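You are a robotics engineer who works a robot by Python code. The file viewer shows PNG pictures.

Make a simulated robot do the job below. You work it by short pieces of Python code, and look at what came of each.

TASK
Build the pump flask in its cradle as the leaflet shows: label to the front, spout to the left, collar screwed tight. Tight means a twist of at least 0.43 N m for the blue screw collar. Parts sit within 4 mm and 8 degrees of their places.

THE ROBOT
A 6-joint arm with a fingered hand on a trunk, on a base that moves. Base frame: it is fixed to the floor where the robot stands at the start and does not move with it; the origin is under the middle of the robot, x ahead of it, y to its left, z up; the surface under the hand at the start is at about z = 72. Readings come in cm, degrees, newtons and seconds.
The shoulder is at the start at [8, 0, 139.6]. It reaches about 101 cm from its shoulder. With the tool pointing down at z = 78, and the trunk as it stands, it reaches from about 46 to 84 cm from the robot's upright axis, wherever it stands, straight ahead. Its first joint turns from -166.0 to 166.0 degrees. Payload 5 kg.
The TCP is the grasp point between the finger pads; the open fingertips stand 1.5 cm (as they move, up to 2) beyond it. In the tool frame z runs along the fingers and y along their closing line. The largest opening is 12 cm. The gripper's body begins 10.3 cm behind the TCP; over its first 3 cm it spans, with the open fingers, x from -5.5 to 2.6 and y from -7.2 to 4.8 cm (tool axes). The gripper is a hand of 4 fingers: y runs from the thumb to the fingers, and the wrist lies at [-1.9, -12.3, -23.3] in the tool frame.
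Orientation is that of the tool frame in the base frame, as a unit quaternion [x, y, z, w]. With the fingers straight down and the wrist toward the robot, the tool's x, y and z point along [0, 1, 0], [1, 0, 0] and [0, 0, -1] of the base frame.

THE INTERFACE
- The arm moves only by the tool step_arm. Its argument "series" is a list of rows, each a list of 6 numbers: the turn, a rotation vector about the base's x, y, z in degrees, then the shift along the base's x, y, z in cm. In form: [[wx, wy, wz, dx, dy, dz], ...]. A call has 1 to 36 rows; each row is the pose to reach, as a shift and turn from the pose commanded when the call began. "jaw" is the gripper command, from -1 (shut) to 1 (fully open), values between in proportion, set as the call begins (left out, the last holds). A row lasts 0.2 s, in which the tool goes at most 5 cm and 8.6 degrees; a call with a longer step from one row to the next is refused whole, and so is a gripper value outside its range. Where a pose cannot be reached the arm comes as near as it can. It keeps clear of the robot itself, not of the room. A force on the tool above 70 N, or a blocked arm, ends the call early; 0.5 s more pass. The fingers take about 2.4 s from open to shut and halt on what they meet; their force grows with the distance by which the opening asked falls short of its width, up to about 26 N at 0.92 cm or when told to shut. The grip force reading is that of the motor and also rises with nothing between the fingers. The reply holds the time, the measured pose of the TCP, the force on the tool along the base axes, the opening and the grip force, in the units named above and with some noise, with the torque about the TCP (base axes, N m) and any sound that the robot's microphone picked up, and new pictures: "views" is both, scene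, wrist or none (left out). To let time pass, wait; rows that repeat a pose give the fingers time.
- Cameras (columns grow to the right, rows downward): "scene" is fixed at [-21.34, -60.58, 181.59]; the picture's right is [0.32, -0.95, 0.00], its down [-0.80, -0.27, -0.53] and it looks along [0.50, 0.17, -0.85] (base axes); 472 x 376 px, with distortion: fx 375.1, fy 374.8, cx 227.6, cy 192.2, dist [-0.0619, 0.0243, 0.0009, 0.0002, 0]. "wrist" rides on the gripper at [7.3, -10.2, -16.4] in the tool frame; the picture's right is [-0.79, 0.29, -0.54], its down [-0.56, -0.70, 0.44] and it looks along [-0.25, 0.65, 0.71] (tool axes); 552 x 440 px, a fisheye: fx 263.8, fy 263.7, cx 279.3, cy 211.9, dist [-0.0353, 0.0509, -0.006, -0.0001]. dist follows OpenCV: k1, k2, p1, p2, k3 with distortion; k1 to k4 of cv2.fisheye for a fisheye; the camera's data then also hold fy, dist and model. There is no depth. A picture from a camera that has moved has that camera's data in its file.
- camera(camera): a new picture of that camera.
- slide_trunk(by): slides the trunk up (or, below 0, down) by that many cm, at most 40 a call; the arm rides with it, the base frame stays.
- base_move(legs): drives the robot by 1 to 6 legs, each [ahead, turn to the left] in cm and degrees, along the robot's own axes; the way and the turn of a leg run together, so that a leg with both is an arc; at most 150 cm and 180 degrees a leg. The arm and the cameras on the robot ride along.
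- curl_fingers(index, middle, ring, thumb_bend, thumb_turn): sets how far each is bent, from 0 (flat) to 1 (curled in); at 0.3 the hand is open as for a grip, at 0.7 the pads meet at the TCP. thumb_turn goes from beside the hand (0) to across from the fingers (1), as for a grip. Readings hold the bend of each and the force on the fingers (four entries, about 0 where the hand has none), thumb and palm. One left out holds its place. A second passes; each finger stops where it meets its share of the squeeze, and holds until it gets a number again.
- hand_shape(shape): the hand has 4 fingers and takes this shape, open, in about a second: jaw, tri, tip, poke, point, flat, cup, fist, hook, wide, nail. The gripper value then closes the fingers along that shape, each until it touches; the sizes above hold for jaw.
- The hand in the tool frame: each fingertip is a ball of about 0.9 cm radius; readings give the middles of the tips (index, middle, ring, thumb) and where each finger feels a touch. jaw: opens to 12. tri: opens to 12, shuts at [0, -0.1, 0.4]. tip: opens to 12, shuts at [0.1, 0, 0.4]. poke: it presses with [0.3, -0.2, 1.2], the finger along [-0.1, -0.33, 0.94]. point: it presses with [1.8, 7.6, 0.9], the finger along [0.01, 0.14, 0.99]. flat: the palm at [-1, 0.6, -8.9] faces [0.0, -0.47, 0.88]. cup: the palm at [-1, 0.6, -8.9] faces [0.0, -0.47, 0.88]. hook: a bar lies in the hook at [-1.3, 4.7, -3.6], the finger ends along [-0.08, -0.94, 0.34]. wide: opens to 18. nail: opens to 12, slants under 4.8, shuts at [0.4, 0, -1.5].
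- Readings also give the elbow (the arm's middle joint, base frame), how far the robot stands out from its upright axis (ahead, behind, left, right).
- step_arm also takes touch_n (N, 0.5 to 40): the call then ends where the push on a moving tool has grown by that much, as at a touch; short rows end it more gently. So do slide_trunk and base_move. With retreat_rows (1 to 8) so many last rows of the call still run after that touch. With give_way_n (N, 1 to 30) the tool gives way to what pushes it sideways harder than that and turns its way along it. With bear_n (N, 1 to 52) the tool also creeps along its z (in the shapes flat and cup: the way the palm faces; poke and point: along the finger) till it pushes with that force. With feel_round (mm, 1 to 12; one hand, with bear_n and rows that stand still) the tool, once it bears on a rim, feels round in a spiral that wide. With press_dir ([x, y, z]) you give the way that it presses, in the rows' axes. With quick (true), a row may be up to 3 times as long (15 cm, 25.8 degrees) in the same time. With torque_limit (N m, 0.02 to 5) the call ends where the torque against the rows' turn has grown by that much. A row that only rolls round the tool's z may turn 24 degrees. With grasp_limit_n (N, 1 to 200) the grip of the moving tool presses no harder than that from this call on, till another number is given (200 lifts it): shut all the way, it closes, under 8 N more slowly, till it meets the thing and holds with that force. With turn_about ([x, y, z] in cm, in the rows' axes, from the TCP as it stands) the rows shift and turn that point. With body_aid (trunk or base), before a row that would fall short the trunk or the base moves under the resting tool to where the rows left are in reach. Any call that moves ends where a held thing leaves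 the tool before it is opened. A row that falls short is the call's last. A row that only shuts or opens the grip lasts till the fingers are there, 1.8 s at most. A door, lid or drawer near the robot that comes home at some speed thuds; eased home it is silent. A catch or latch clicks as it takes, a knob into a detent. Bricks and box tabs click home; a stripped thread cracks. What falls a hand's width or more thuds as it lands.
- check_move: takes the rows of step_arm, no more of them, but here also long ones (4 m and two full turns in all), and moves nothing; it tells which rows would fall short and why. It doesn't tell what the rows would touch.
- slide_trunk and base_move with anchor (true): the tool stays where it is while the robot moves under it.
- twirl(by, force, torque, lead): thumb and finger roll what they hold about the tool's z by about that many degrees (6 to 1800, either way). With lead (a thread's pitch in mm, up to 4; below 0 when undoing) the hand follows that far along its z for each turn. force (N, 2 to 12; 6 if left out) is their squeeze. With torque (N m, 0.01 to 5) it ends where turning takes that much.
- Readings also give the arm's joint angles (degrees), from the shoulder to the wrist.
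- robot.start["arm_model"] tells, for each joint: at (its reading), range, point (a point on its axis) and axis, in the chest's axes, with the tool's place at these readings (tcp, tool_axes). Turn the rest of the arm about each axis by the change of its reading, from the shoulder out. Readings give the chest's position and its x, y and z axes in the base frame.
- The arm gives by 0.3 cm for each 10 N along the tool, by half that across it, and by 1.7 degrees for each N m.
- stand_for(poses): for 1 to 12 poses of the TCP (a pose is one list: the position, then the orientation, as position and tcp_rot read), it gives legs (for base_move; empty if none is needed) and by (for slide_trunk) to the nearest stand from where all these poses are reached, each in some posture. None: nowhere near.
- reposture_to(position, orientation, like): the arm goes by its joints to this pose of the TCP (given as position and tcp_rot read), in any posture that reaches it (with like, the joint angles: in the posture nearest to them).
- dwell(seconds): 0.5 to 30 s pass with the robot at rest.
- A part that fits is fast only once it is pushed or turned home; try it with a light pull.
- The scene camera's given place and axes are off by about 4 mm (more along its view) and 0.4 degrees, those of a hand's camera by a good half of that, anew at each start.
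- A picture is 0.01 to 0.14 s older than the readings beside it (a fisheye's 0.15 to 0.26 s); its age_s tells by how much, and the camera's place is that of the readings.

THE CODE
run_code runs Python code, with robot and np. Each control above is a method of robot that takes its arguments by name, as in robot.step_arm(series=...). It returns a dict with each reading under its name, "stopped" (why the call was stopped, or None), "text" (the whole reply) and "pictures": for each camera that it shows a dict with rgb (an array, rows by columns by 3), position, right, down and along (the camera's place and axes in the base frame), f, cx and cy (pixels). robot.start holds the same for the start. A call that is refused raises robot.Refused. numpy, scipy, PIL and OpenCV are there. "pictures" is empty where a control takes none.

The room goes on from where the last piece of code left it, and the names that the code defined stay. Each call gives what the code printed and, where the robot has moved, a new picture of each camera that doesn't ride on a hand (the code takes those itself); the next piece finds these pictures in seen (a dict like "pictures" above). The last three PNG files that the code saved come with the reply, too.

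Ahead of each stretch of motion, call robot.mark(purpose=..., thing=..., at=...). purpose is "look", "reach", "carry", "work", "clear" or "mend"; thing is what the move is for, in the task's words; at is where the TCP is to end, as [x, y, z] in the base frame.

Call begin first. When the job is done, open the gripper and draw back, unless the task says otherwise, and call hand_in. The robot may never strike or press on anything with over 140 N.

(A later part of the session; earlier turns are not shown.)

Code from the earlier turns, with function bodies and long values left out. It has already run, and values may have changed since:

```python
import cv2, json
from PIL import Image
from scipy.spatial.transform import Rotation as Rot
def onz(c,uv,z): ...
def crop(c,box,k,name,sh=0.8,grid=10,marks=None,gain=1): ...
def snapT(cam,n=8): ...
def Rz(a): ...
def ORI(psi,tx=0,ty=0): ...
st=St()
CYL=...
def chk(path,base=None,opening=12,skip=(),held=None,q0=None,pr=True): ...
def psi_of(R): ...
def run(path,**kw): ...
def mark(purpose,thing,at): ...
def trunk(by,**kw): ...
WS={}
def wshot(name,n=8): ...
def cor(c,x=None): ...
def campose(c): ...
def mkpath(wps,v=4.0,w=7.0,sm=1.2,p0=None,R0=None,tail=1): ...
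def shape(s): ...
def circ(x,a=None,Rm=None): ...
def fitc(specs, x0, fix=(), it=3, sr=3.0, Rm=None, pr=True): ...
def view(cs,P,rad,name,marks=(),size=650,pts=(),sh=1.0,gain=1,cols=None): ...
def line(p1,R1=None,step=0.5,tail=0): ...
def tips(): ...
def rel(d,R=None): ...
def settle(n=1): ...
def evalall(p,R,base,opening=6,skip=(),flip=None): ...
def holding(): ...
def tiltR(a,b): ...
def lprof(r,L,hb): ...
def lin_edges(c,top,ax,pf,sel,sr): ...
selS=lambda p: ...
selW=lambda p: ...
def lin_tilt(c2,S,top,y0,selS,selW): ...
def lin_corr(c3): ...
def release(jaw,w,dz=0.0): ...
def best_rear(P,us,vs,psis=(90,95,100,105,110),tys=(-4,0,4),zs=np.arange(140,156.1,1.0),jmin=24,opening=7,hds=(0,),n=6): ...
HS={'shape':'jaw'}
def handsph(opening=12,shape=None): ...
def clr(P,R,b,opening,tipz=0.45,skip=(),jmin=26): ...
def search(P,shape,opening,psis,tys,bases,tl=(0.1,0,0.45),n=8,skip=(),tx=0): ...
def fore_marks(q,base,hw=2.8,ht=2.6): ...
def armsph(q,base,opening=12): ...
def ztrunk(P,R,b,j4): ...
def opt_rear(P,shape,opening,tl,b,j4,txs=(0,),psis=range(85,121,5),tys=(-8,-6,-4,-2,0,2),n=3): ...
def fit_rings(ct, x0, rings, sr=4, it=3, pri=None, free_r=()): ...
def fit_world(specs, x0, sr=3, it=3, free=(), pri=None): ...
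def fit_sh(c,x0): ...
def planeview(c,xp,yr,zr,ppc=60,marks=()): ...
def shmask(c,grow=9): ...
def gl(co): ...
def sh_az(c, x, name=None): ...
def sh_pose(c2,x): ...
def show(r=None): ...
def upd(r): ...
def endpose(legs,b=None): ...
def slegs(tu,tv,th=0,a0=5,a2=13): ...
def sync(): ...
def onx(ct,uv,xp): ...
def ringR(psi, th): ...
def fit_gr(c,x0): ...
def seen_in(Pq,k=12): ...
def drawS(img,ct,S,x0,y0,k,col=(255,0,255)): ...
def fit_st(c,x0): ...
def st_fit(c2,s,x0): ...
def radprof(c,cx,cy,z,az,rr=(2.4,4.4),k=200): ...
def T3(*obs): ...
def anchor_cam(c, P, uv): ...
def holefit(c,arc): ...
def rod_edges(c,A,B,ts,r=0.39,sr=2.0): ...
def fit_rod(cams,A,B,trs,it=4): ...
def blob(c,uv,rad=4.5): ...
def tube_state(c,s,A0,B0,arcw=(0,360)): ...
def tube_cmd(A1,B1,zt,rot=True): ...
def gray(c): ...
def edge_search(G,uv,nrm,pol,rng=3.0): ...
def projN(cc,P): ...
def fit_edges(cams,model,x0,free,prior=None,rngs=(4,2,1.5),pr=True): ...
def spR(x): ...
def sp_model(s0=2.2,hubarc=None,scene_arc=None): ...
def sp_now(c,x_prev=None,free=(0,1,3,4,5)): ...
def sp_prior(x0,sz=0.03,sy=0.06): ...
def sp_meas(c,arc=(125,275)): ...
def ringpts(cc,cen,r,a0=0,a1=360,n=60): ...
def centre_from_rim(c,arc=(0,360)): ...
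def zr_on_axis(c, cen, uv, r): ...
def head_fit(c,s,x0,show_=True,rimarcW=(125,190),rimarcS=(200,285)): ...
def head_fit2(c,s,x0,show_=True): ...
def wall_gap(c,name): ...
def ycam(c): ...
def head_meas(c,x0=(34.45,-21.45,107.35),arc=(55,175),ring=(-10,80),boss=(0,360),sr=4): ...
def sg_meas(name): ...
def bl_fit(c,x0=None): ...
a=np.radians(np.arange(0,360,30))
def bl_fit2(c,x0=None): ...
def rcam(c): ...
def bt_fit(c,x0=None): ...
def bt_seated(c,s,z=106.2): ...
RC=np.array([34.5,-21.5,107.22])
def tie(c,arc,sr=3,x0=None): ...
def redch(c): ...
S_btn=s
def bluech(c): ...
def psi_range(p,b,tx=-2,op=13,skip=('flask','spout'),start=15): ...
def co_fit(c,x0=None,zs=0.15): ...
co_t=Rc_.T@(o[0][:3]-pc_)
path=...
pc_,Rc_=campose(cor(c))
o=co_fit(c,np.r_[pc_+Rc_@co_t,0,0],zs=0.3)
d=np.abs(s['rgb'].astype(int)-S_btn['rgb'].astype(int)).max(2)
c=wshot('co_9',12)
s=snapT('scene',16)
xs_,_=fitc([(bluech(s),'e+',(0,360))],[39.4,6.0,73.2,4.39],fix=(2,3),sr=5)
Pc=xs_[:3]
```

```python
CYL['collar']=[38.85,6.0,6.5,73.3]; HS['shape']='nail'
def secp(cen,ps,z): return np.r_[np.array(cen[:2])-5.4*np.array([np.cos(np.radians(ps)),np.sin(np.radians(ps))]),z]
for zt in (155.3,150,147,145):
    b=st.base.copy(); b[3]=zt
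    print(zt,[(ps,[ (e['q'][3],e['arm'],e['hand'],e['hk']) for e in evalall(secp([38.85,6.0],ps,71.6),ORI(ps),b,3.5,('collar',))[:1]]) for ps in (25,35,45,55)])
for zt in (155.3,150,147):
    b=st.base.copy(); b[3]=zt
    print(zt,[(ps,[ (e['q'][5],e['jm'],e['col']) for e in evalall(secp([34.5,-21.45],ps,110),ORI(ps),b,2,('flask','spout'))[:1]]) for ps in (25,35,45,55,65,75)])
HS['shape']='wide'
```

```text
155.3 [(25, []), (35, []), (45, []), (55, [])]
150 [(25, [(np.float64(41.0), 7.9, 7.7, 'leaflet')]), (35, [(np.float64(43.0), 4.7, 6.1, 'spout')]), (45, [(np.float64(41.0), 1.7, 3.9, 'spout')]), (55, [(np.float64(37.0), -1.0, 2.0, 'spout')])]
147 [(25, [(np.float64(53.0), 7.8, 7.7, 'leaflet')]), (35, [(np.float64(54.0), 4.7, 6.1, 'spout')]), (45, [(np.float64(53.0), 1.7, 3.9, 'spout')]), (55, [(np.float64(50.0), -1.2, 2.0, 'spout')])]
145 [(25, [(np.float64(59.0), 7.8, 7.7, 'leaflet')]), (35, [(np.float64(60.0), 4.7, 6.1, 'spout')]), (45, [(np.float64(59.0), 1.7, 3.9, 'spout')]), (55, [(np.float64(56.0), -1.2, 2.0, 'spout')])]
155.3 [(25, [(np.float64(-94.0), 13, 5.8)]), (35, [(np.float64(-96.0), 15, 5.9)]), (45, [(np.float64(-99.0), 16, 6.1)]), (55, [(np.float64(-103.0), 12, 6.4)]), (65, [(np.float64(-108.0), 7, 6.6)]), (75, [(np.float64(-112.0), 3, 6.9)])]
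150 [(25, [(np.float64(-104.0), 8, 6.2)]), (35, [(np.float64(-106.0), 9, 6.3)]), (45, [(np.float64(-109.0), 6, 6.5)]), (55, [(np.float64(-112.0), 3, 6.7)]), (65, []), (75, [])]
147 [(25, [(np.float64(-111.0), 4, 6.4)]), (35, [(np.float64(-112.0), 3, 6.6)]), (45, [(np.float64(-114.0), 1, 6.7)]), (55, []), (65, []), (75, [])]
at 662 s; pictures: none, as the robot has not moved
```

```python
mark('mend','collar',secp([38.8,6.0],25,71.6))
shape('nail'); HS['shape']='nail'
Rn5=ORI(25,0); pt=secp([38.8,6.0],25,75.0)
path=mkpath([(np.r_[pt[:2]+[-1,0.3],100.],ORI(38),3.5),(np.r_[pt[:2],86.],Rn5,3)],v=4,tail=0); o=chk(path,opening=4,skip=('collar',))
run(path,jaw=-0.42)
trunk(-6.3)
run(mkpath([(pt,Rn5,1.5)],v=1.5,tail=3))
c=wshot('co_10',10); T=tips()
xi,Ei=fitc([(bluech(c),'e+',(-20,130))],[38.8,6.0,73.2,4.39],fix=(2,3),sr=6)
xo,Eo=fitc([(bluech(c),'e-',(10,100)),(c,'e-',(120,185))],[xi[0],xi[1],73.2,6.42],fix=(2,3),sr=4)
view([c],np.array([37.5,5.5,73]),9,'v.png',size=900,gain=1.2,pts=[(c,Ei[0][1]),(c,Eo[0][1]),(c,Eo[1][1])])
```

```text
t662.6 p [ 30.24   3.08 111.04] psi 65.2 z [-0.016, 0.035, -0.999] F [-0.19 -0.38  0.1 ] M [0.01 0.03 0.  ] w 11.51 g 0.1 ff [0.1, 0.0, 0.0, 0.0, 0.0, 0.1] stop: None | []
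[[0.07, 6.84, 0.37], [-1.24, -0.6, -5.22], [-3.32, -0.88, -6.42], [-0.07, -6.58, 0.27]] [0.3, 0.91, 0.94, 0.33, 0.98]
rows 13 bad [] col 6.6 maxdq 6.5 qend [-47.  15.   0.  69. -16. -49.  28.] 
   [(('hand', 'spout'), (8.4, 11)), (('arm', 'flask'), (9.2, 12)), (('hand', 'flask'), (10.2, 8)), (('arm', 'spout'), (11.1, 12)), (('hand', 'table'), (14.4, 12))]
t665.5 p [34.07  3.75 86.1 ] psi 25.5 z [0.003, -0.008, -1.0] F [-0.5   0.26 -0.2 ] M [0.02 0.04 0.  ] w 3.48 g 0.1 ff [0.0, 0.1, 0.0, 0.0, 0.1, 0.0] stop: None | []
t666.9 p [33.93  3.69 80.06] psi 25.5 z [0.003, -0.008, -1.0] F [-0.73 -0.03  0.  ] M [-0.03  0.01  0.02] w 3.48 g 0.1 ff [0.0, 0.1, 0.0, 0.0, 0.0, 0.0] stop: None | []
[-17.69 -36.87  -1.3  149.07]
t668.9 p [33.94  3.88 74.86] psi 24.5 z [-0.003, 0.008, -1.0] F [ 0.38  0.12 -0.1 ] M [-0.03 -0.02  0.01] w 3.48 g 0.1 ff [0.0, 0.0, 0.0, 0.0, 0.0, 0.0] stop: None | []
tips tool [[0.34, 2.66, -1.45], [-1.23, -0.38, -5.48], [-3.28, -0.85, -6.45], [0.32, -2.76, -1.61]]
tips world [[36.23, 5.24, 76.35], [34.13, 2.53, 80.37], [34.55, 0.46, 81.32], [31.31, 2.97, 76.51]]
circle [39.072, 6.078, 73.2, 4.39] [(29, 0.12)]
circle [39.062, 6.104, 73.2, 6.42] [(22, 0.24), (16, 0.32)]
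at 669 s; pictures: scene, v.png
```

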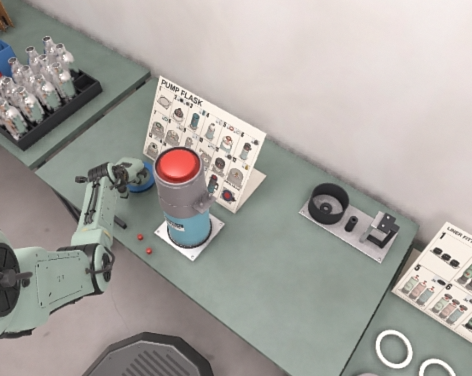

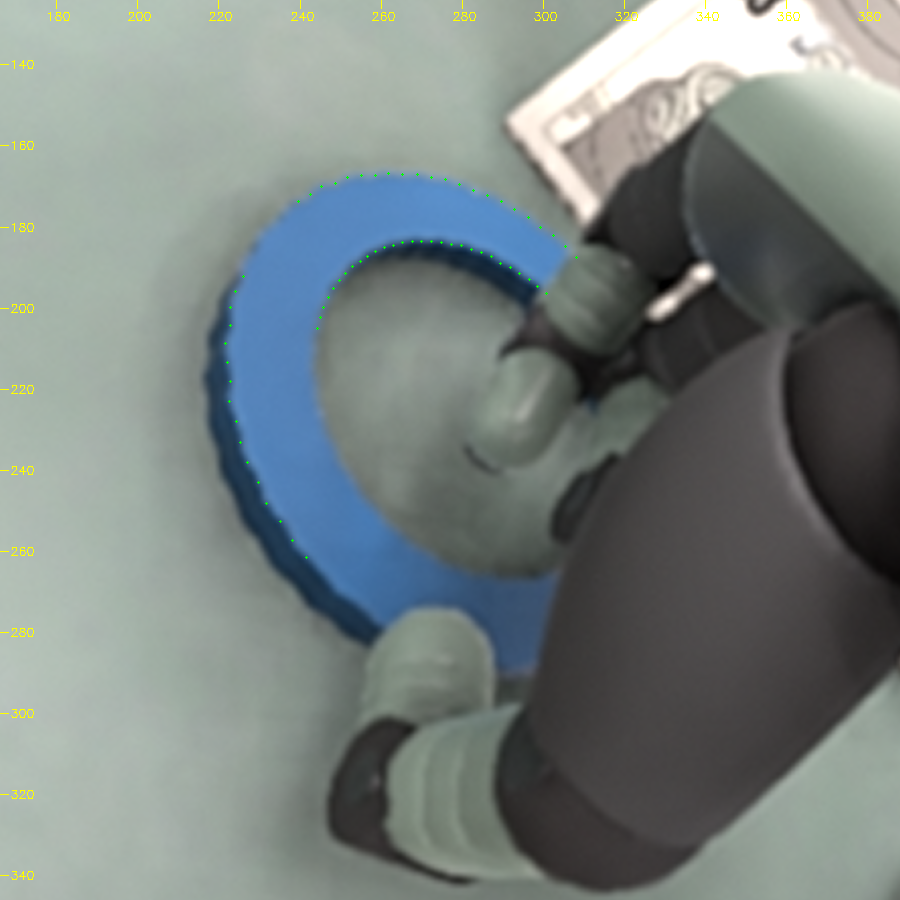

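```python
pc_,Rc_=campose(cor(c)); d=np.array([39.07,6.09,73.2])-(pc_+Rc_@np.array([0.23,5.58,-1.45])); print(d)
p0=st.cp.copy()
path=[(p0+[d[0]*0.6,d[1]*0.6,-0.7],st.cR),(p0+[d[0],d[1],-1.4],st.cR)]+[(p0+[d[0],d[1],-z],st.cR) for z in (2.0,2.5,2.9,3.1,3.25,3.4,3.55,3.7,3.85,4.0)]
r=run(path,touch_n=2.5); T=tips(); print(st.r.get('touch'))
if r['stopped'] and st.p[2]<72.0:
    r=run([rel([0,0,0])]*7,jaw=-1,grasp_limit_n=8,bear_n=3); T=tips(); print(st.r.get('touch'))
c=wshot('co_11',10); pc_,Rc_=campose(cor(c))
xi,Ei=fitc([(bluech(c),'e+',(20,170))],[39.07,6.09,73.2,4.39],fix=(2,3),sr=6); co_t=Rc_.T@(xi[:3]-pc_); print(co_t.round(2))
view([c],np.array([37.5,5.5,73]),9,'v.png',size=900,gain=1.2,pts=[(c,Ei[0][1])])
```

```text
[ 0.25 -0.19 -3.3 ]
t671.8 p [34.34  3.66 71.41] psi 24.5 z [-0.0, 0.009, -1.0] F [ 0.76 -0.39 -0.2 ] M [-0.01 -0.03 -0.01] w 3.52 g 0.1 ff [0.8, 0.0, 0.0, 0.1, 0.0, 0.0] stop: stopped in row 11: the force on the tool changed by as much as was asked; the commanded pose now lies on the row's line, as far along as the tool got | []
tips tool [[0.34, 2.66, -1.45], [-1.23, -0.38, -5.48], [-3.28, -0.85, -6.45], [0.32, -2.76, -1.61]]
tips world [[36.58, 5.08, 72.9], [34.47, 2.36, 76.91], [34.89, 0.3, 77.87], [31.66, 2.81, 73.05]]
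[[0.81, 2.17, -0.52], None, None, None]
t675.4 p [34.21  3.76 71.34] psi 24.5 z [-0.0, 0.009, -1.0] F [-0.07 -0.76  2.6 ] M [ 0.02 -0.02 -0.02] w 1.33 g 8.2 ff [9.6, 0.0, 0.1, 0.1, 7.1, 0.1] stop: None | []
tips tool [[0.55, 1.5, -1.49], [-1.2, -0.33, -6.92], [-3.42, -0.42, -7.82], [0.29, -1.88, -1.65]]
tips world [[35.38, 4.84, 72.85], [34.44, 2.44, 78.26], [35.28, 0.38, 79.14], [32.41, 3.2, 72.99]]
[[0.59, 0.88, -1.31], None, None, [0.26, -1.26, -1.75]]
circle [39.009, 6.17, 73.2, 4.39] [(37, 0.13)]
[ 0.28  5.46 -1.71]
at 675 s; pictures: scene, v.png
```

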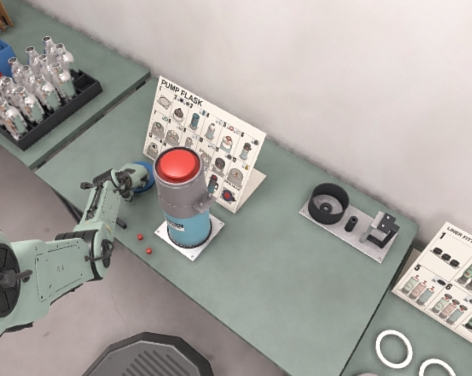

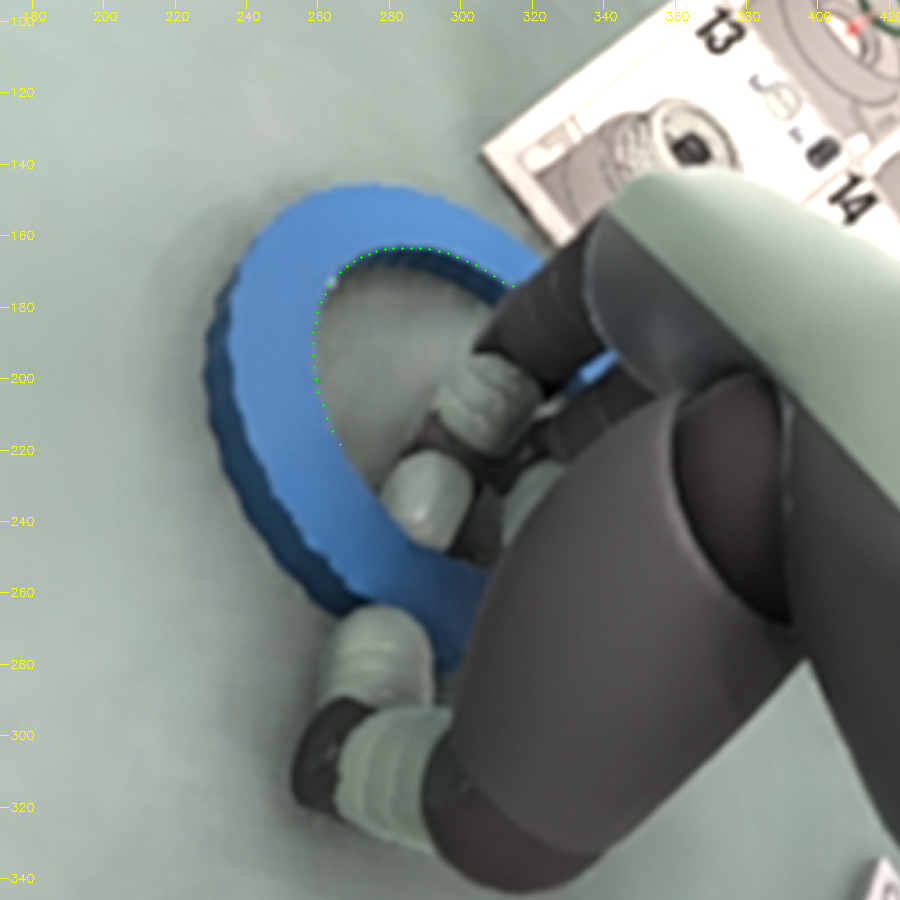

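```python
run(line(st.cp+np.array([0,0,2.6]),step=0.4,tail=3)); sync(); T=tips(); print(st.r.get('touch'))
c=wshot('co_12',10)
def co_fit2(c,x0=None,zs=0.3):
    pc_,Rc_=campose(cor(c)); x0=np.r_[pc_+Rc_@co_t,0,0] if x0 is None else x0; a=psi_of(Rc_)-25; cb=bluech(c); g=pc_+Rc_@(co_t+[0,-5.4,0]); yv=Rc_[:,1]
    def pri(x):
        Rm=tiltR(x[3],x[4]); gg=x[:3]-5.4*(yv-Rm[:,2]*(yv@Rm[:,2])); return [(gg[2]-g[2])/zs]
    return fit_world([(cb,0,4.39,'e+',(a+20,a+190)),(cb,0,6.41,'e-',(a+35,a+105)),(c,0,6.41,'e-',(a+125,a+185))],x0,sr=5,pri=pri)
o=co_fit2(WS['co_11']); o=co_fit2(c)
settle(5); print(st.r.get('touch'),st.r['finger forces'])
c=wshot('co_13',10); o=co_fit2(c,o[0][:5])
def shift(n1,n2,boxes):
    for box in boxes:
        a_=np.float32(gray(bluech(WS[n1]))[box[1]:box[3],box[0]:box[2]]); b_=np.float32(gray(bluech(WS[n2]))[box[1]:box[3],box[0]:box[2]])
        print(cv2.findTransformECC(a_,b_,np.eye(2,3,dtype=np.float32),cv2.MOTION_TRANSLATION)[1][:,2])
shift('co_12','co_13',((235,140,300,190),(222,190,275,250)))
ims=[crop(cor(WS[n]),(220,135,330,295),4.6,None,sh=1.0,grid=10,gain=1.2) for n in ('co_11','co_12','co_13')]
Image.fromarray(np.hstack(ims)).save('v.png')
```

```text
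t677.5 p [34.18  3.71 73.81] psi 24.5 z [-0.003, 0.008, -1.0] F [ 0.12 -0.38 -0.4 ] M [-0.01  0.02  0.02] w 1.33 g 8.0 ff [6.7, 0.0, 0.1, 0.0, 6.8, 0.0] stop: None | []
tips tool [[0.47, 1.38, -1.43], [-1.2, -0.33, -6.92], [-3.42, -0.42, -7.82], [0.29, -1.88, -1.65]]
tips world [[35.25, 4.64, 75.2], [34.41, 2.37, 80.68], [35.25, 0.31, 81.56], [32.36, 3.12, 75.42]]
[[0.59, 0.84, -1.43], None, None, [0.25, -1.17, -1.49]]
fit [38.99  6.16 73.23 -0.09 -0.41] [] normal [-0.007, 0.002, 1.0] [(55, 0.12), (24, 0.13), (20, 0.25)]
fit [39.02  6.08 75.07 -1.31  4.13] [] normal [0.072, 0.023, 0.997] [(56, 0.11), (24, 0.13), (20, 0.24)]
[[0.53, 0.72, -1.56], None, None, [0.45, -1.24, -1.72]] [7.1, 0.0, 0.1, 0.0, 7.0, 0.0]
fit [38.95  5.98 75.3   0.77  2.95] [] normal [0.052, -0.013, 0.999] [(56, 0.12), (24, 0.15), (20, 0.31)]
[ 2.81 -2.19]
[1.63 0.66]
at 680 s; pictures: scene, v.png
```

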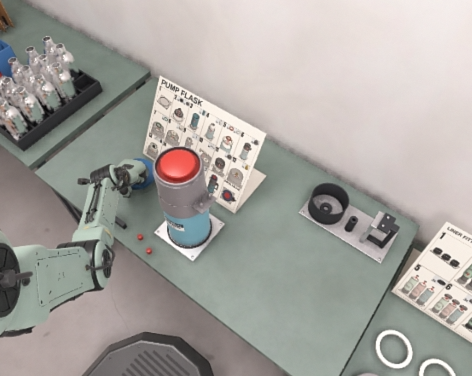

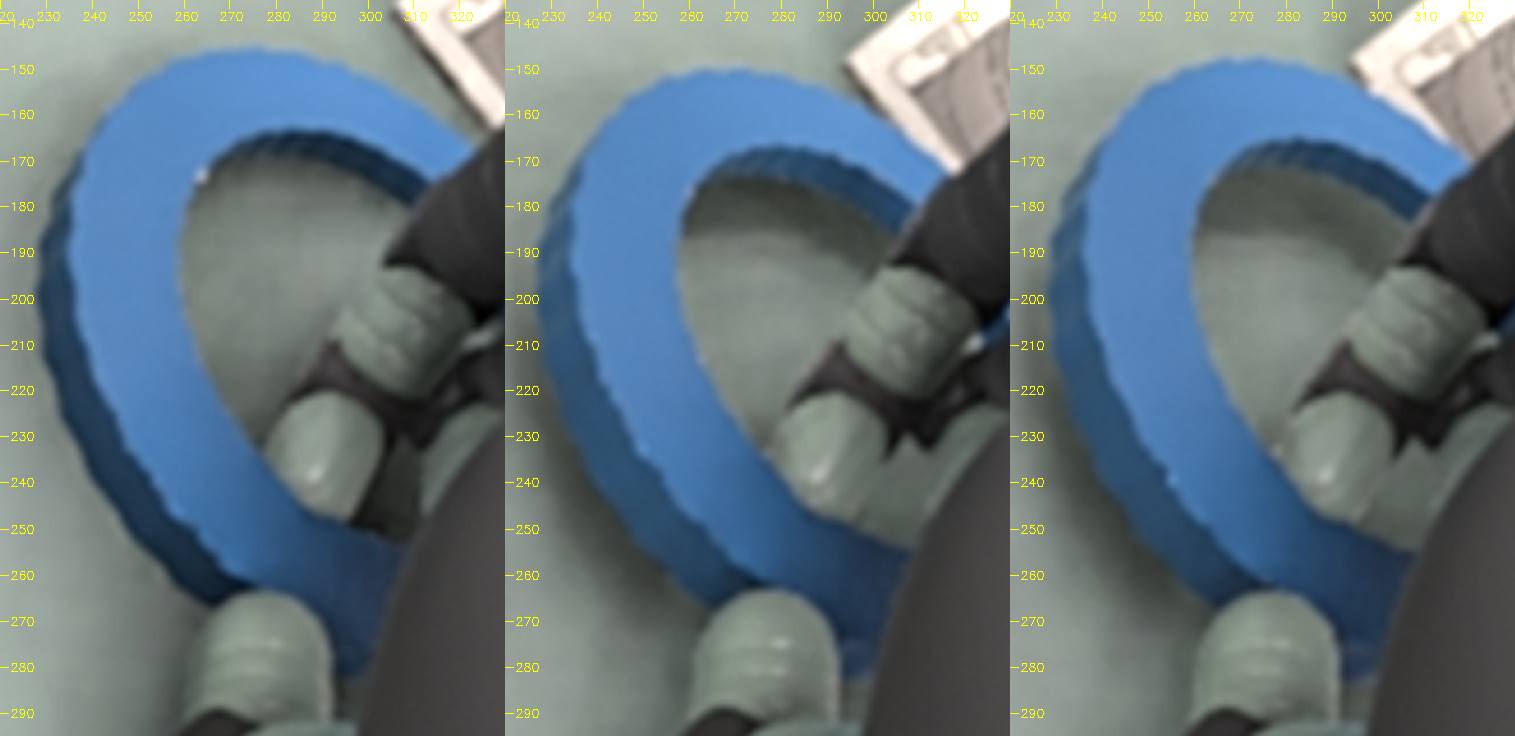

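```python
settle(6); print(st.r.get('touch'),st.r['finger forces']); T=tips()
c=wshot('co_14',10); o=co_fit2(c,o[0][:5])
shift('co_13','co_14',((235,140,300,190),(222,190,275,250),(262,235,300,262)))
ims=[crop(cor(WS[n]),(250,215,320,295),7,None,sh=1.0,grid=10,gain=1.4) for n in ('co_12','co_13','co_14')]
Image.fromarray(np.hstack(ims)).save('v.png')
```

```text
[[0.54, 0.73, -1.63], None, None, [0.41, -1.2, -1.7]] [7.1, 0.0, 0.0, 0.0, 7.0, 0.0]
tips tool [[0.45, 1.39, -1.54], [-1.2, -0.33, -6.92], [-3.42, -0.42, -7.82], [0.4, -2.02, -1.77]]
tips world [[35.27, 4.63, 75.3], [34.41, 2.37, 80.67], [35.25, 0.31, 81.55], [32.19, 3.16, 75.53]]
fit [38.93  5.98 75.32  0.8   3.06] [] normal [0.053, -0.014, 0.998] [(56, 0.12), (24, 0.13), (20, 0.31)]
[-0.   -0.01]
[-0.01 -0.01]
[0.07 0.06]
at 683 s; pictures: scene, v.png
```

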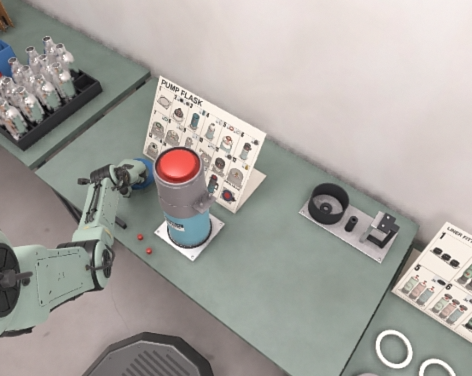

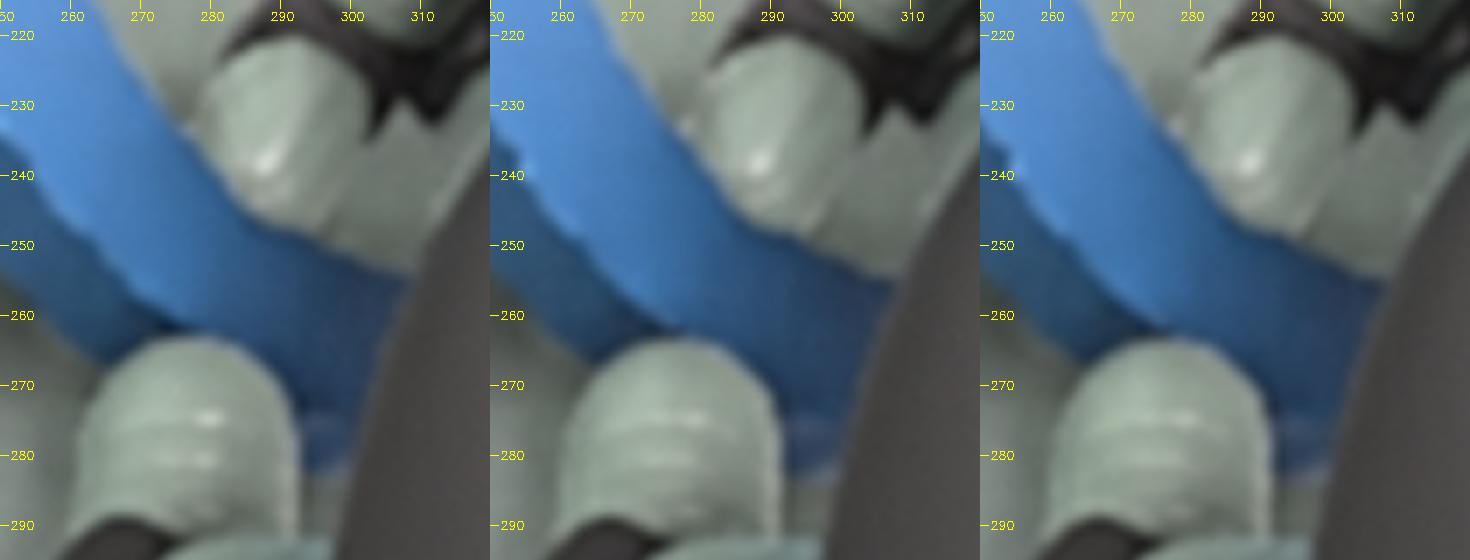

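```python
mark('carry','collar',secp([34.5,-21.45],30,107.5))
trunk(6.5)
run(mkpath([(np.array([33.0,1.5,92.]),st.cR,2.2)],v=2.2,tail=2,sm=1.5)); holding()
c=wshot('co_15',8); shift('co_14','co_15',((235,140,300,190),(222,190,275,250),(262,235,300,262)))
pc_,Rc_=campose(cor(WS['co_14'])); co_t=Rc_.T@(o[0][:3]-pc_); co_n=Rc_.T@o[1][:,2]
pc_,Rc_=campose(cor(c)); nrm=Rc_@co_n; Rl=Rot.align_vectors([[0,0,1.]],[nrm])[0].as_matrix(); Rr=Rz(6)@Rl
Re=Rr@st.cR; pe=np.array([34.5,-21.42,110.1])-(Rr@Rc_)@co_t+(st.cp-pc_); print(pe)
held=[[co_t[0]+5.8*np.cos(t),co_t[1]+5.8*np.sin(t),co_t[2]+0.6,0.7] for t in a]
path=mkpath([(np.array([31.8,-2,104.]),Rz(2)@st.cR,2.2),(np.array([31,-9,109.8]),Rz(4)@Rl@st.cR,2.2),(pe+[0,3,1.3],Re,1.8),(pe,Re,0.7)],v=2.2,tail=3)
oo=chk(path,opening=1.4,held=held,skip=('collar',)); print(oo['Q'][:,5].min())
```

```text
t684.4 p [34.15  3.67 80.32] psi 24.5 z [-0.003, 0.003, -1.0] F [-0.22 -0.28  0.3 ] M [-0.03  0.04  0.  ] w 1.39 g 7.6 ff [7.6, 0.0, 0.1, 0.0, 7.2, 0.0] stop: None | []
[-17.53 -36.96  -1.3  155.5 ]
t686.8 p [32.95  1.55 92.01] psi 24.6 z [-0.004, 0.006, -1.0] F [ 0.    0.63 -1.1 ] M [-0.01  0.02  0.02] w 1.39 g 8.1 ff [7.4, 0.1, 0.1, 0.1, 7.0, 0.0] stop: None | []
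touch [[0.34, 0.72, -1.63], None, None, [0.36, -1.1, -1.53]] w 1.39 ff [7.4, 0.1, 0.1, 0.1, 7.0, 0.0]
[-9.28  5.33]
[-9.94 -2.19]
[-2.82  1.19]
[ 30.24 -24.33 108.38]
rows 28 bad [] col 5.7 maxdq 4.0 qend [-11.  -6.   0. 132.  12. -88. -18.] 
   [(('held', 'flask'), (0.2, 27)), (('hand', 'flask'), (0.5, 24)), (('held', 'spout'), (7.0, 7)), (('hand', 'spout'), (8.1, 4)), (('held', 'bracket'), (9.8, 24))]
-89.11775389220759
at 687 s; pictures: scene
```

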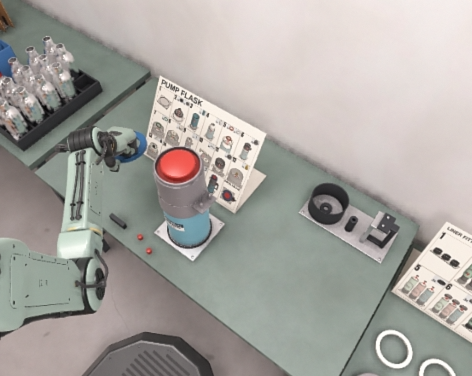

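```python
x0=np.r_[pc_+Rc_@co_t+[0,0,-0.7],0,6]
o=co_fit2(c,x0); o=co_fit2(c,o[0][:5]); T=tips()
print('in tool',(Rc_.T@(o[0][:3]-pc_)).round(2),(Rc_.T@o[1][:,2]).round(3))
c2=wshot('co_16',8); shift('co_15','co_16',((225,145,300,195),(215,190,275,250),(262,235,300,262)))
ims=[crop(cor(WS[n]),(205,135,330,300),4.3,None,sh=1.0,grid=10,gain=1.2) for n in ('co_14','co_15','co_16')]
Image.fromarray(np.hstack(ims)).save('v.png')
```

```text
fit [37.61  4.29 92.94 -8.35  1.84] [] normal [0.032, 0.145, 0.989] [(57, 0.14), (24, 0.14), (19, 0.35)]
fit [37.61  4.3  92.94 -8.4   1.84] [] normal [0.032, 0.146, 0.989] [(57, 0.14), (24, 0.13), (19, 0.38)]
tips tool [[0.53, 1.29, -1.56], [-1.2, -0.33, -6.92], [-3.42, -0.42, -7.82], [0.32, -1.97, -1.58]]
tips world [[33.88, 2.54, 93.52], [33.14, 0.26, 98.87], [33.99, -1.8, 99.75], [31.0, 0.99, 93.54]]
in tool [ 0.56  5.57 -0.92] [ 0.12  0.09 -0.99]
[0. 0.]
[-0. -0.]
[0.05 0.04]
at 687 s; pictures: v.png
```

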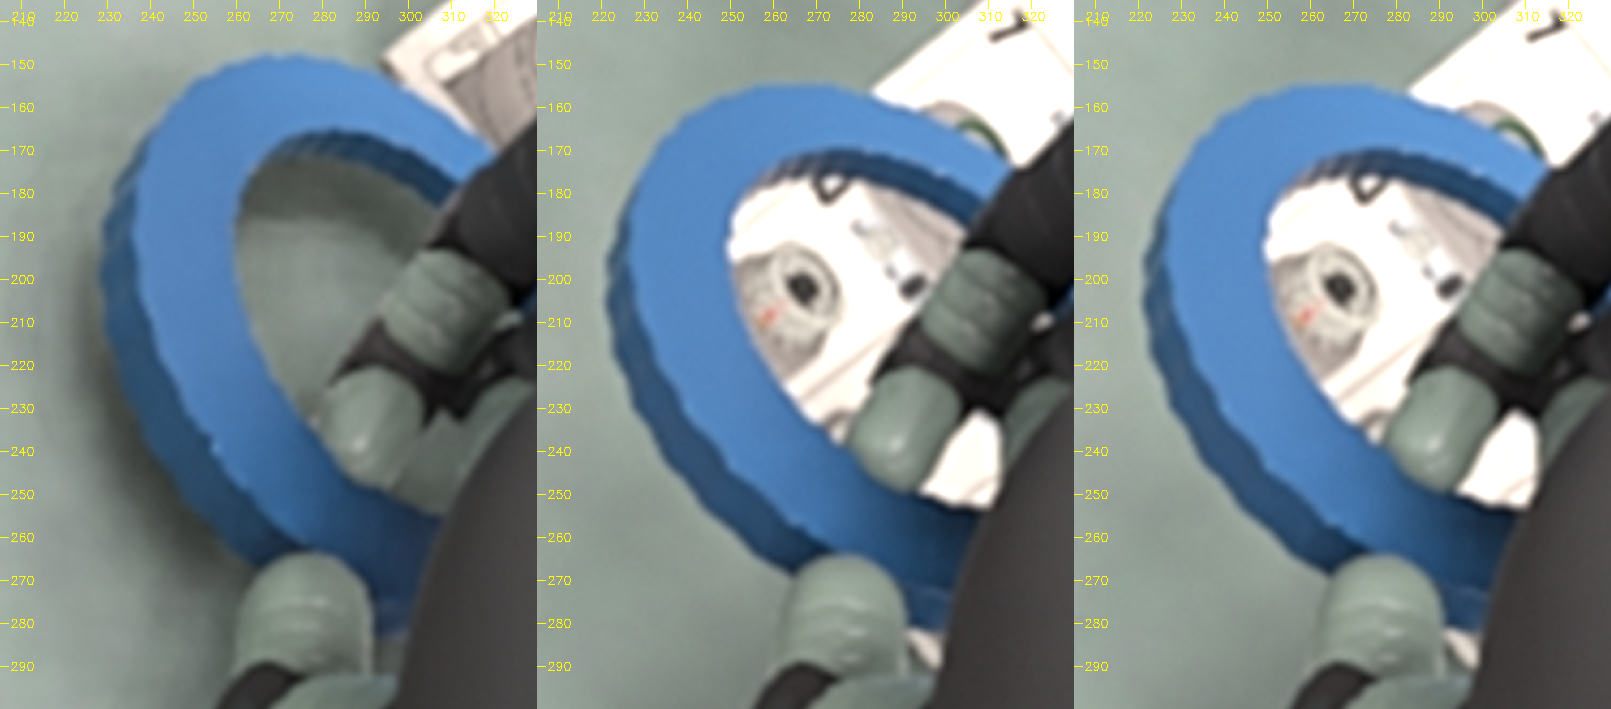

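```python
co_t=Rc_.T@(o[0][:3]-pc_); co_n=Rc_.T@o[1][:,2]
nrm=Rc_@co_n; Rl=Rot.align_vectors([[0,0,1.]],[nrm])[0].as_matrix(); Rr=Rz(8)@Rl
Re=Rr@st.cR; pe=np.array([34.5,-21.42,111.0])-(Rr@Rc_)@co_t+(st.cp-pc_); print(pe)
Rh_=Rot.from_rotvec(Rot.from_matrix(Rr).as_rotvec()*0.55).as_matrix()
held=[[*(co_t+Rot.align_vectors([-co_n],[[0,0,1.]])[0].apply([5.8*np.cos(t),5.8*np.sin(t),0.6])),0.7] for t in a]
path=mkpath([(np.array([31.8,-2,105.]),Rh_@st.cR,2.8),(np.array([31,-9,111.3]),Re,2.8),(pe+[0,3,1.6],Re,2.2),(pe,Re,1.0)],v=2.8,tail=2)
oo=chk(path,opening=1.4,held=held,skip=('collar',)); print(oo['Q'][:,5].min())
if not oo['bad'] and oo['col']>2.5:
    run(path); holding()
    c=wshot('co_17',10); s=snapT('scene',16); pc_,Rc_=campose(cor(c))
    o=co_fit2(c); o=co_fit2(c,o[0][:5]); print('in tool',(Rc_.T@(o[0][:3]-pc_)).round(2),(Rc_.T@o[1][:,2]).round(3)); T=tips()
    view([c,s],np.array([34.5,-21.5,109]),9,'v.png',size=780,pts=[(c,e) for _,e in o[3]],gain=1.1)
```

```text
[ 30.34 -24.68 109.5 ]
rows 23 bad [] col 5.7 maxdq 5.2 qend [ -3.  -5.   0. 130.  25. -90. -20.] 
   [(('held', 'flask'), (1.4, 22)), (('hand', 'flask'), (1.6, 22)), (('held', 'spout'), (7.7, 5)), (('hand', 'spout'), (8.2, 3)), (('arm', 'flask'), (10.0, 0))]
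-90.49669668973343
t691.5 p [ 30.58 -24.92 109.53] psi 32.1 z [0.01, 0.151, -0.988] F [ 1.11  0.15 -0.5 ] M [-0.04 -0.   -0.01] w 1.32 g 8.2 ff [6.5, 0.0, 0.0, 0.0, 6.5, 0.1] stop: None | []
touch [[0.49, 0.63, -1.57], None, None, [0.26, -1.12, -1.53]] w 1.32 ff [6.5, 0.0, 0.0, 0.0, 6.5, 0.1]
fit [ 35.04 -21.34 110.74  -0.26  -0.03] [] normal [-0.0, 0.005, 1.0] [(57, 0.13), (24, 0.25), (19, 0.13)]
fit [ 35.04 -21.34 110.74  -0.27  -0.03] [] normal [-0.001, 0.005, 1.0] [(57, 0.13), (24, 0.25), (19, 0.24)]
in tool [ 0.58  5.84 -0.51] [ 0.12  0.09 -0.99]
tips tool [[0.48, 1.44, -1.49], [-1.2, -0.33, -6.92], [-3.42, -0.42, -7.82], [0.32, -1.97, -1.58]]
tips world [[31.5, -23.91, 111.19], [30.85, -27.07, 116.19], [31.95, -29.11, 116.8], [28.7, -25.86, 110.95]]
at 692 s; pictures: scene, v.png
```

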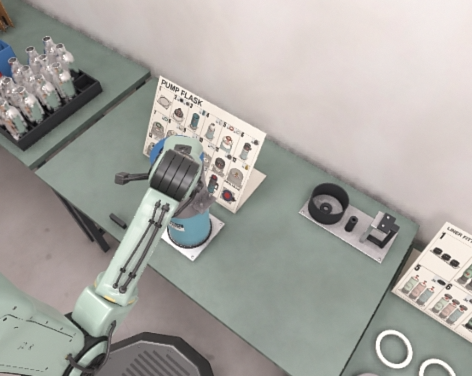

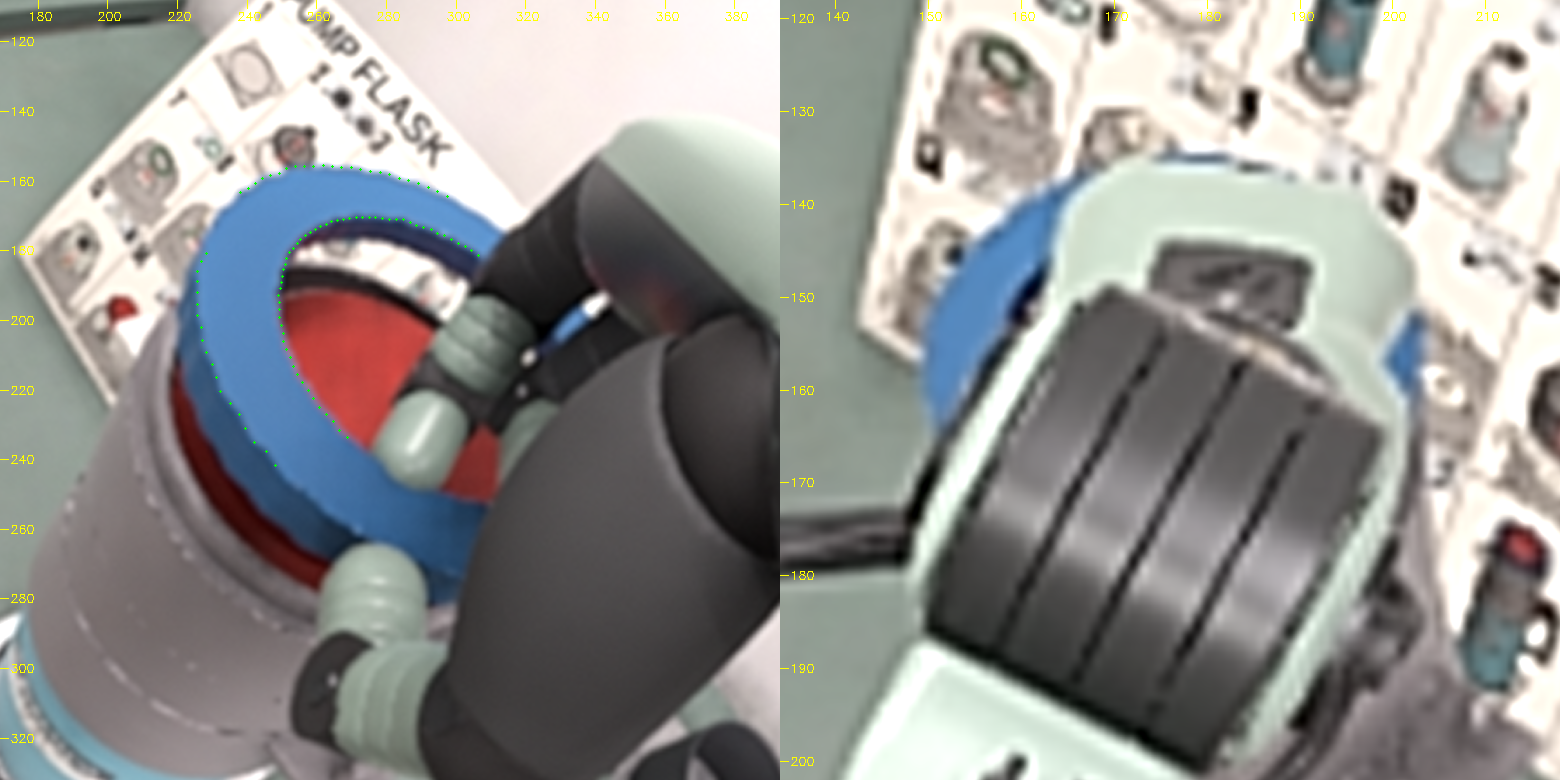

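```python
c=wshot('co_18',10)
print(st.p,st.cp,psi_of(st.R),st.R[:,2],st.r['gripper_width'],st.r['finger forces'],st.r['fingertips'])
Image.fromarray(cv2.resize(c['rgb'].astype(np.uint8),None,fx=2,fy=2,interpolation=cv2.INTER_CUBIC)).save('w.png')
view([c],np.array([34.5,-21.5,109]),9,'v.png',size=1000)
```

```text
[ 30.58 -24.92 109.53] [ 30.34 -24.68 109.5 ] 32.10513660852094 [ 0.01  0.15 -0.99] 1.32 [6.5, 0.0, 0.0, 0.0, 6.5, 0.1] [[0.48, 1.44, -1.49], [-1.2, -0.33, -6.92], [-3.42, -0.42, -7.82], [0.32, -1.97, -1.58]]
at 692 s; pictures: w.png, v.png
```

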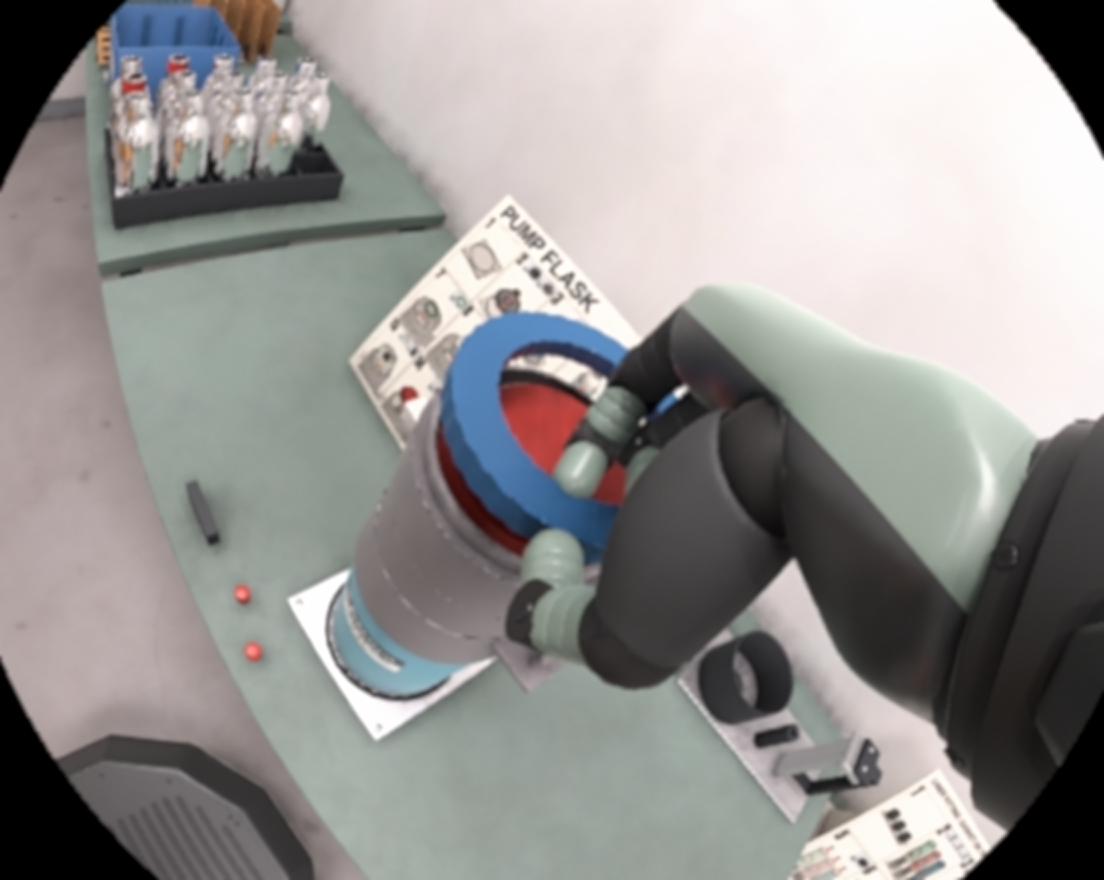

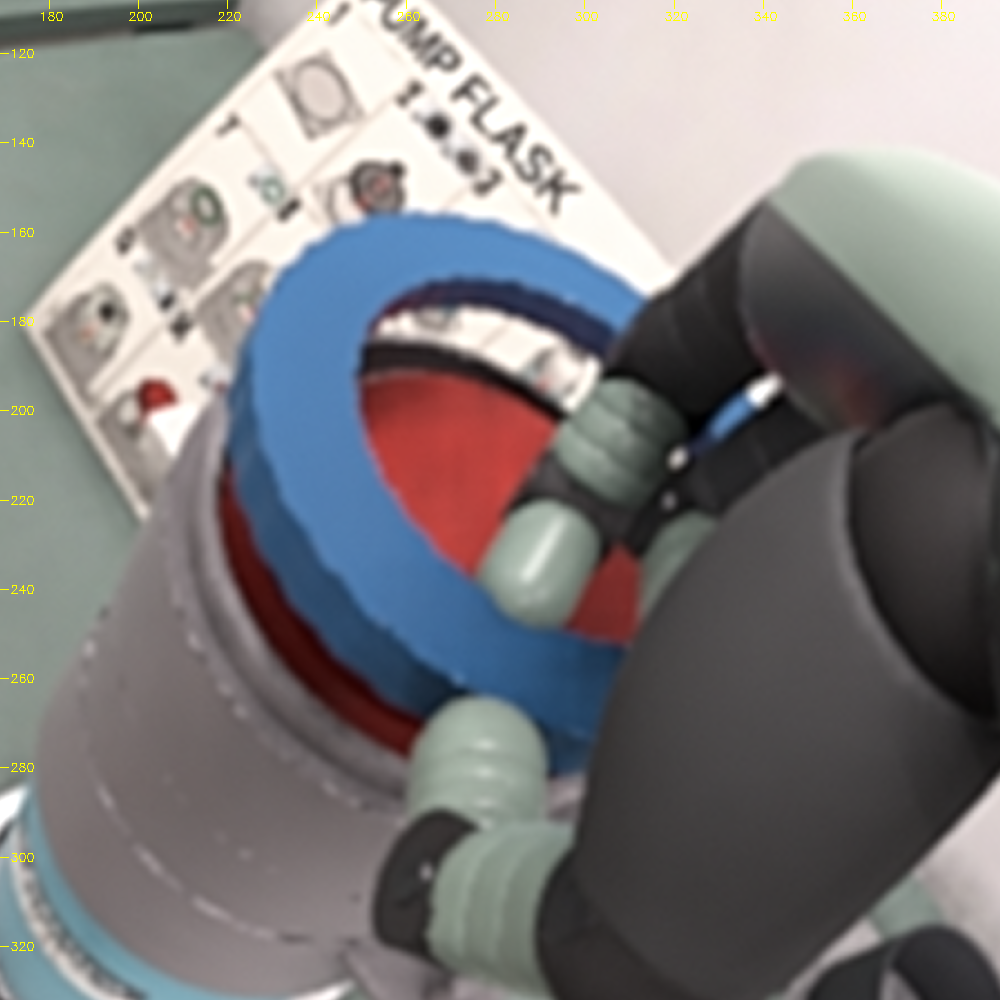

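```python
c=WS['co_18']
x,Rm,C,E=co_fit2(c,x0=np.r_[35.0,-21.3,110.8,0,0])
xr,Er=fitc([(c,'r+',(150,215))],[*RC,5.73],fix=(2,3),sr=3)
mk=[circ(np.r_[x[:3],4.39],None,Rm),circ(np.r_[x[:3],6.41],None,Rm),circ(np.r_[x[:3]-1.2*Rm[:,2],6.41],None,Rm),circ(np.r_[x[:3]-1.2*Rm[:,2],4.39],None,Rm),circ(np.r_[RC,5.73],None,None)]
view([c],np.array([34.5,-21.5,109]),8,'v.png',size=1100,marks=np.vstack(mk),pts=E+Er)
print(cor(c)['position'])
```

```text
fit [ 35.05 -21.34 110.73  -0.23  -0.04] [] normal [-0.001, 0.004, 1.0] [(57, 0.14), (24, 0.25), (19, 0.24)]
circle [34.551, -21.32, 107.22, 5.73] [(17, 0.13)]
[ 17.72 -26.56 125.84]
at 692 s; pictures: v.png
```

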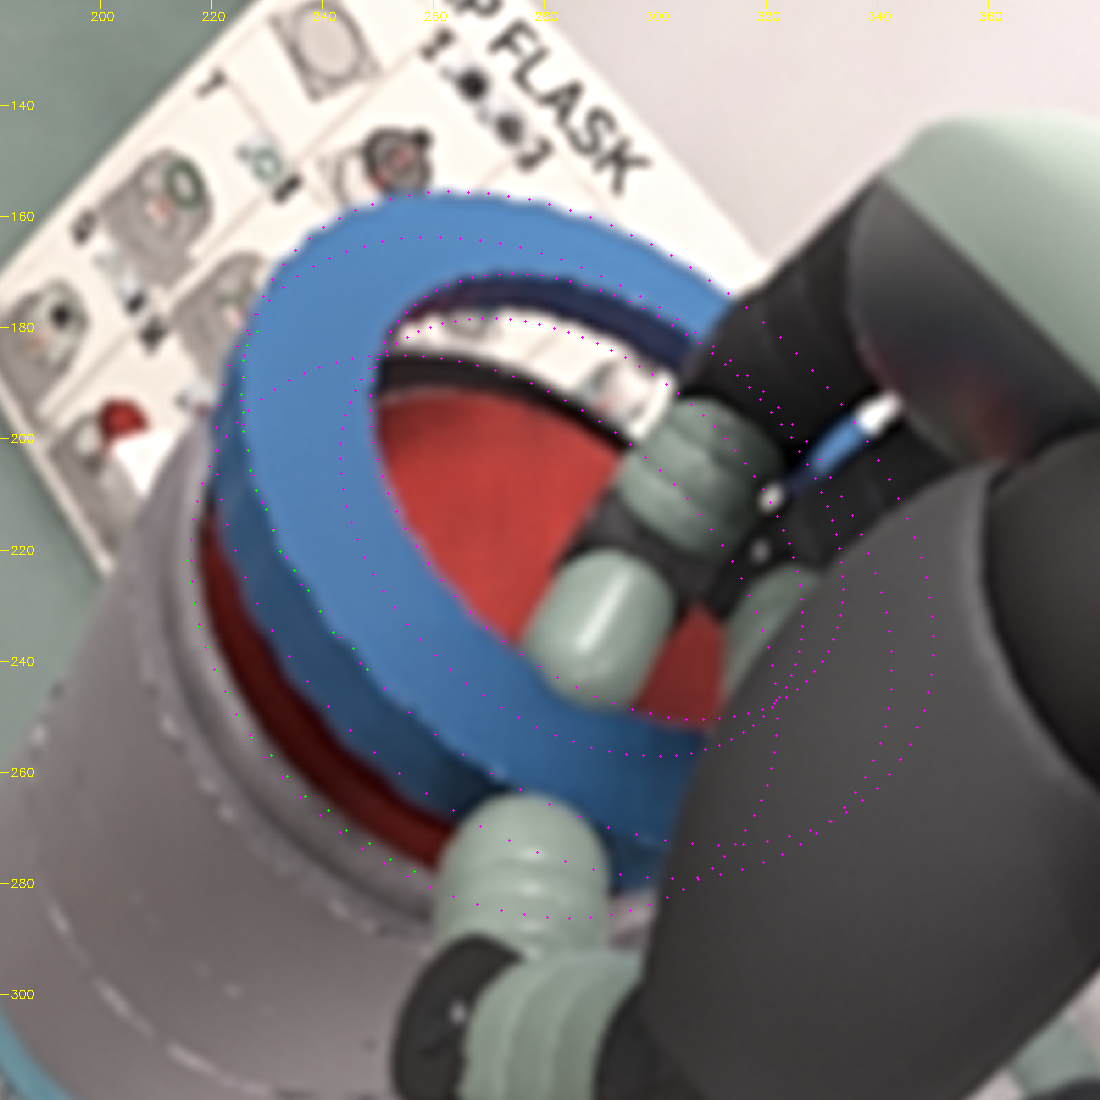

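```python
S_c18=snapT('scene',12)
view([S_c18,S_btn],np.array([34.5,-21.5,108]),10,'v.png',size=700,marks=np.vstack(mk[:1]+mk[1:3]))
print(cor(S_c18)['position'])
```

```text
[ -1.61 -64.12 181.65]
at 692 s; pictures: v.png
```

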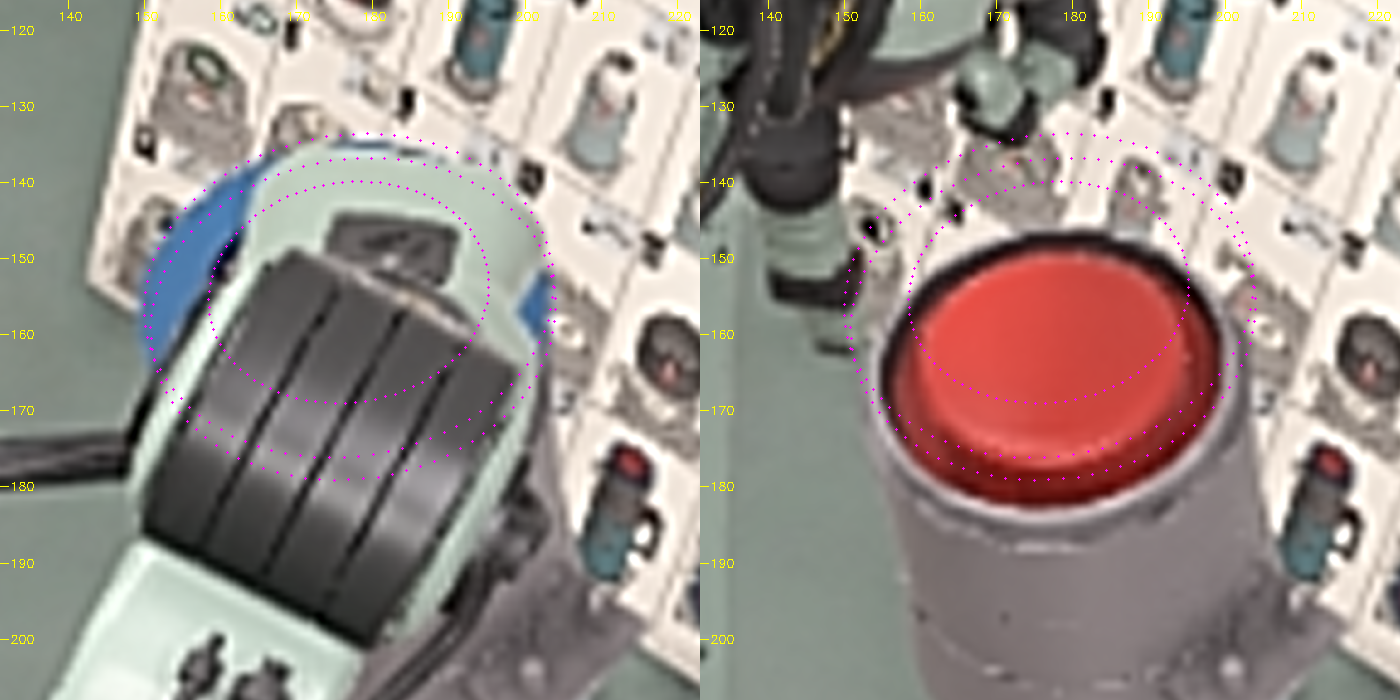

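```python
c=WS['co_18']; ct=tie(c,(150,215)); cb=bluech(ct); a_=psi_of(st.R)-25
xs,_=fitc([(S_btn,'r+',(130,330))],[*RC,5.73],fix=(2,3),sr=2)
Sb=bluech(S_c18)
x,Rm,C,E=fit_world([(cb,0,('ri',4.39),'e+',(a_+20,a_+190)),(cb,0,('ro',6.41),'e-',(a_+35,a_+105)),(ct,0,('ro',6.41),'e-',(a_+125,a_+185)),(Sb,0,('ro',6.41),'e-',[(88,140),(-52,-38)])],np.r_[34.8,-21.5,110.9,0,0],sr=3)
view([Sb],np.array([34.5,-21.5,108]),10,'v.png',size=700,marks=np.vstack(C),pts=E)
```

```text
circle [34.551, -21.32, 107.22, 5.73] [(17, 0.13)]
circle [34.536, -21.449, 107.22, 5.73] [(50, 0.12)]
fit [ 34.31 -21.98 111.45  -0.85   1.61   4.43   6.38] ['ri', 'ro'] normal [0.028, 0.015, 0.999] [(57, 0.13), (24, 0.12), (19, 0.24), (23, 0.13)]
at 692 s; pictures: v.png
```

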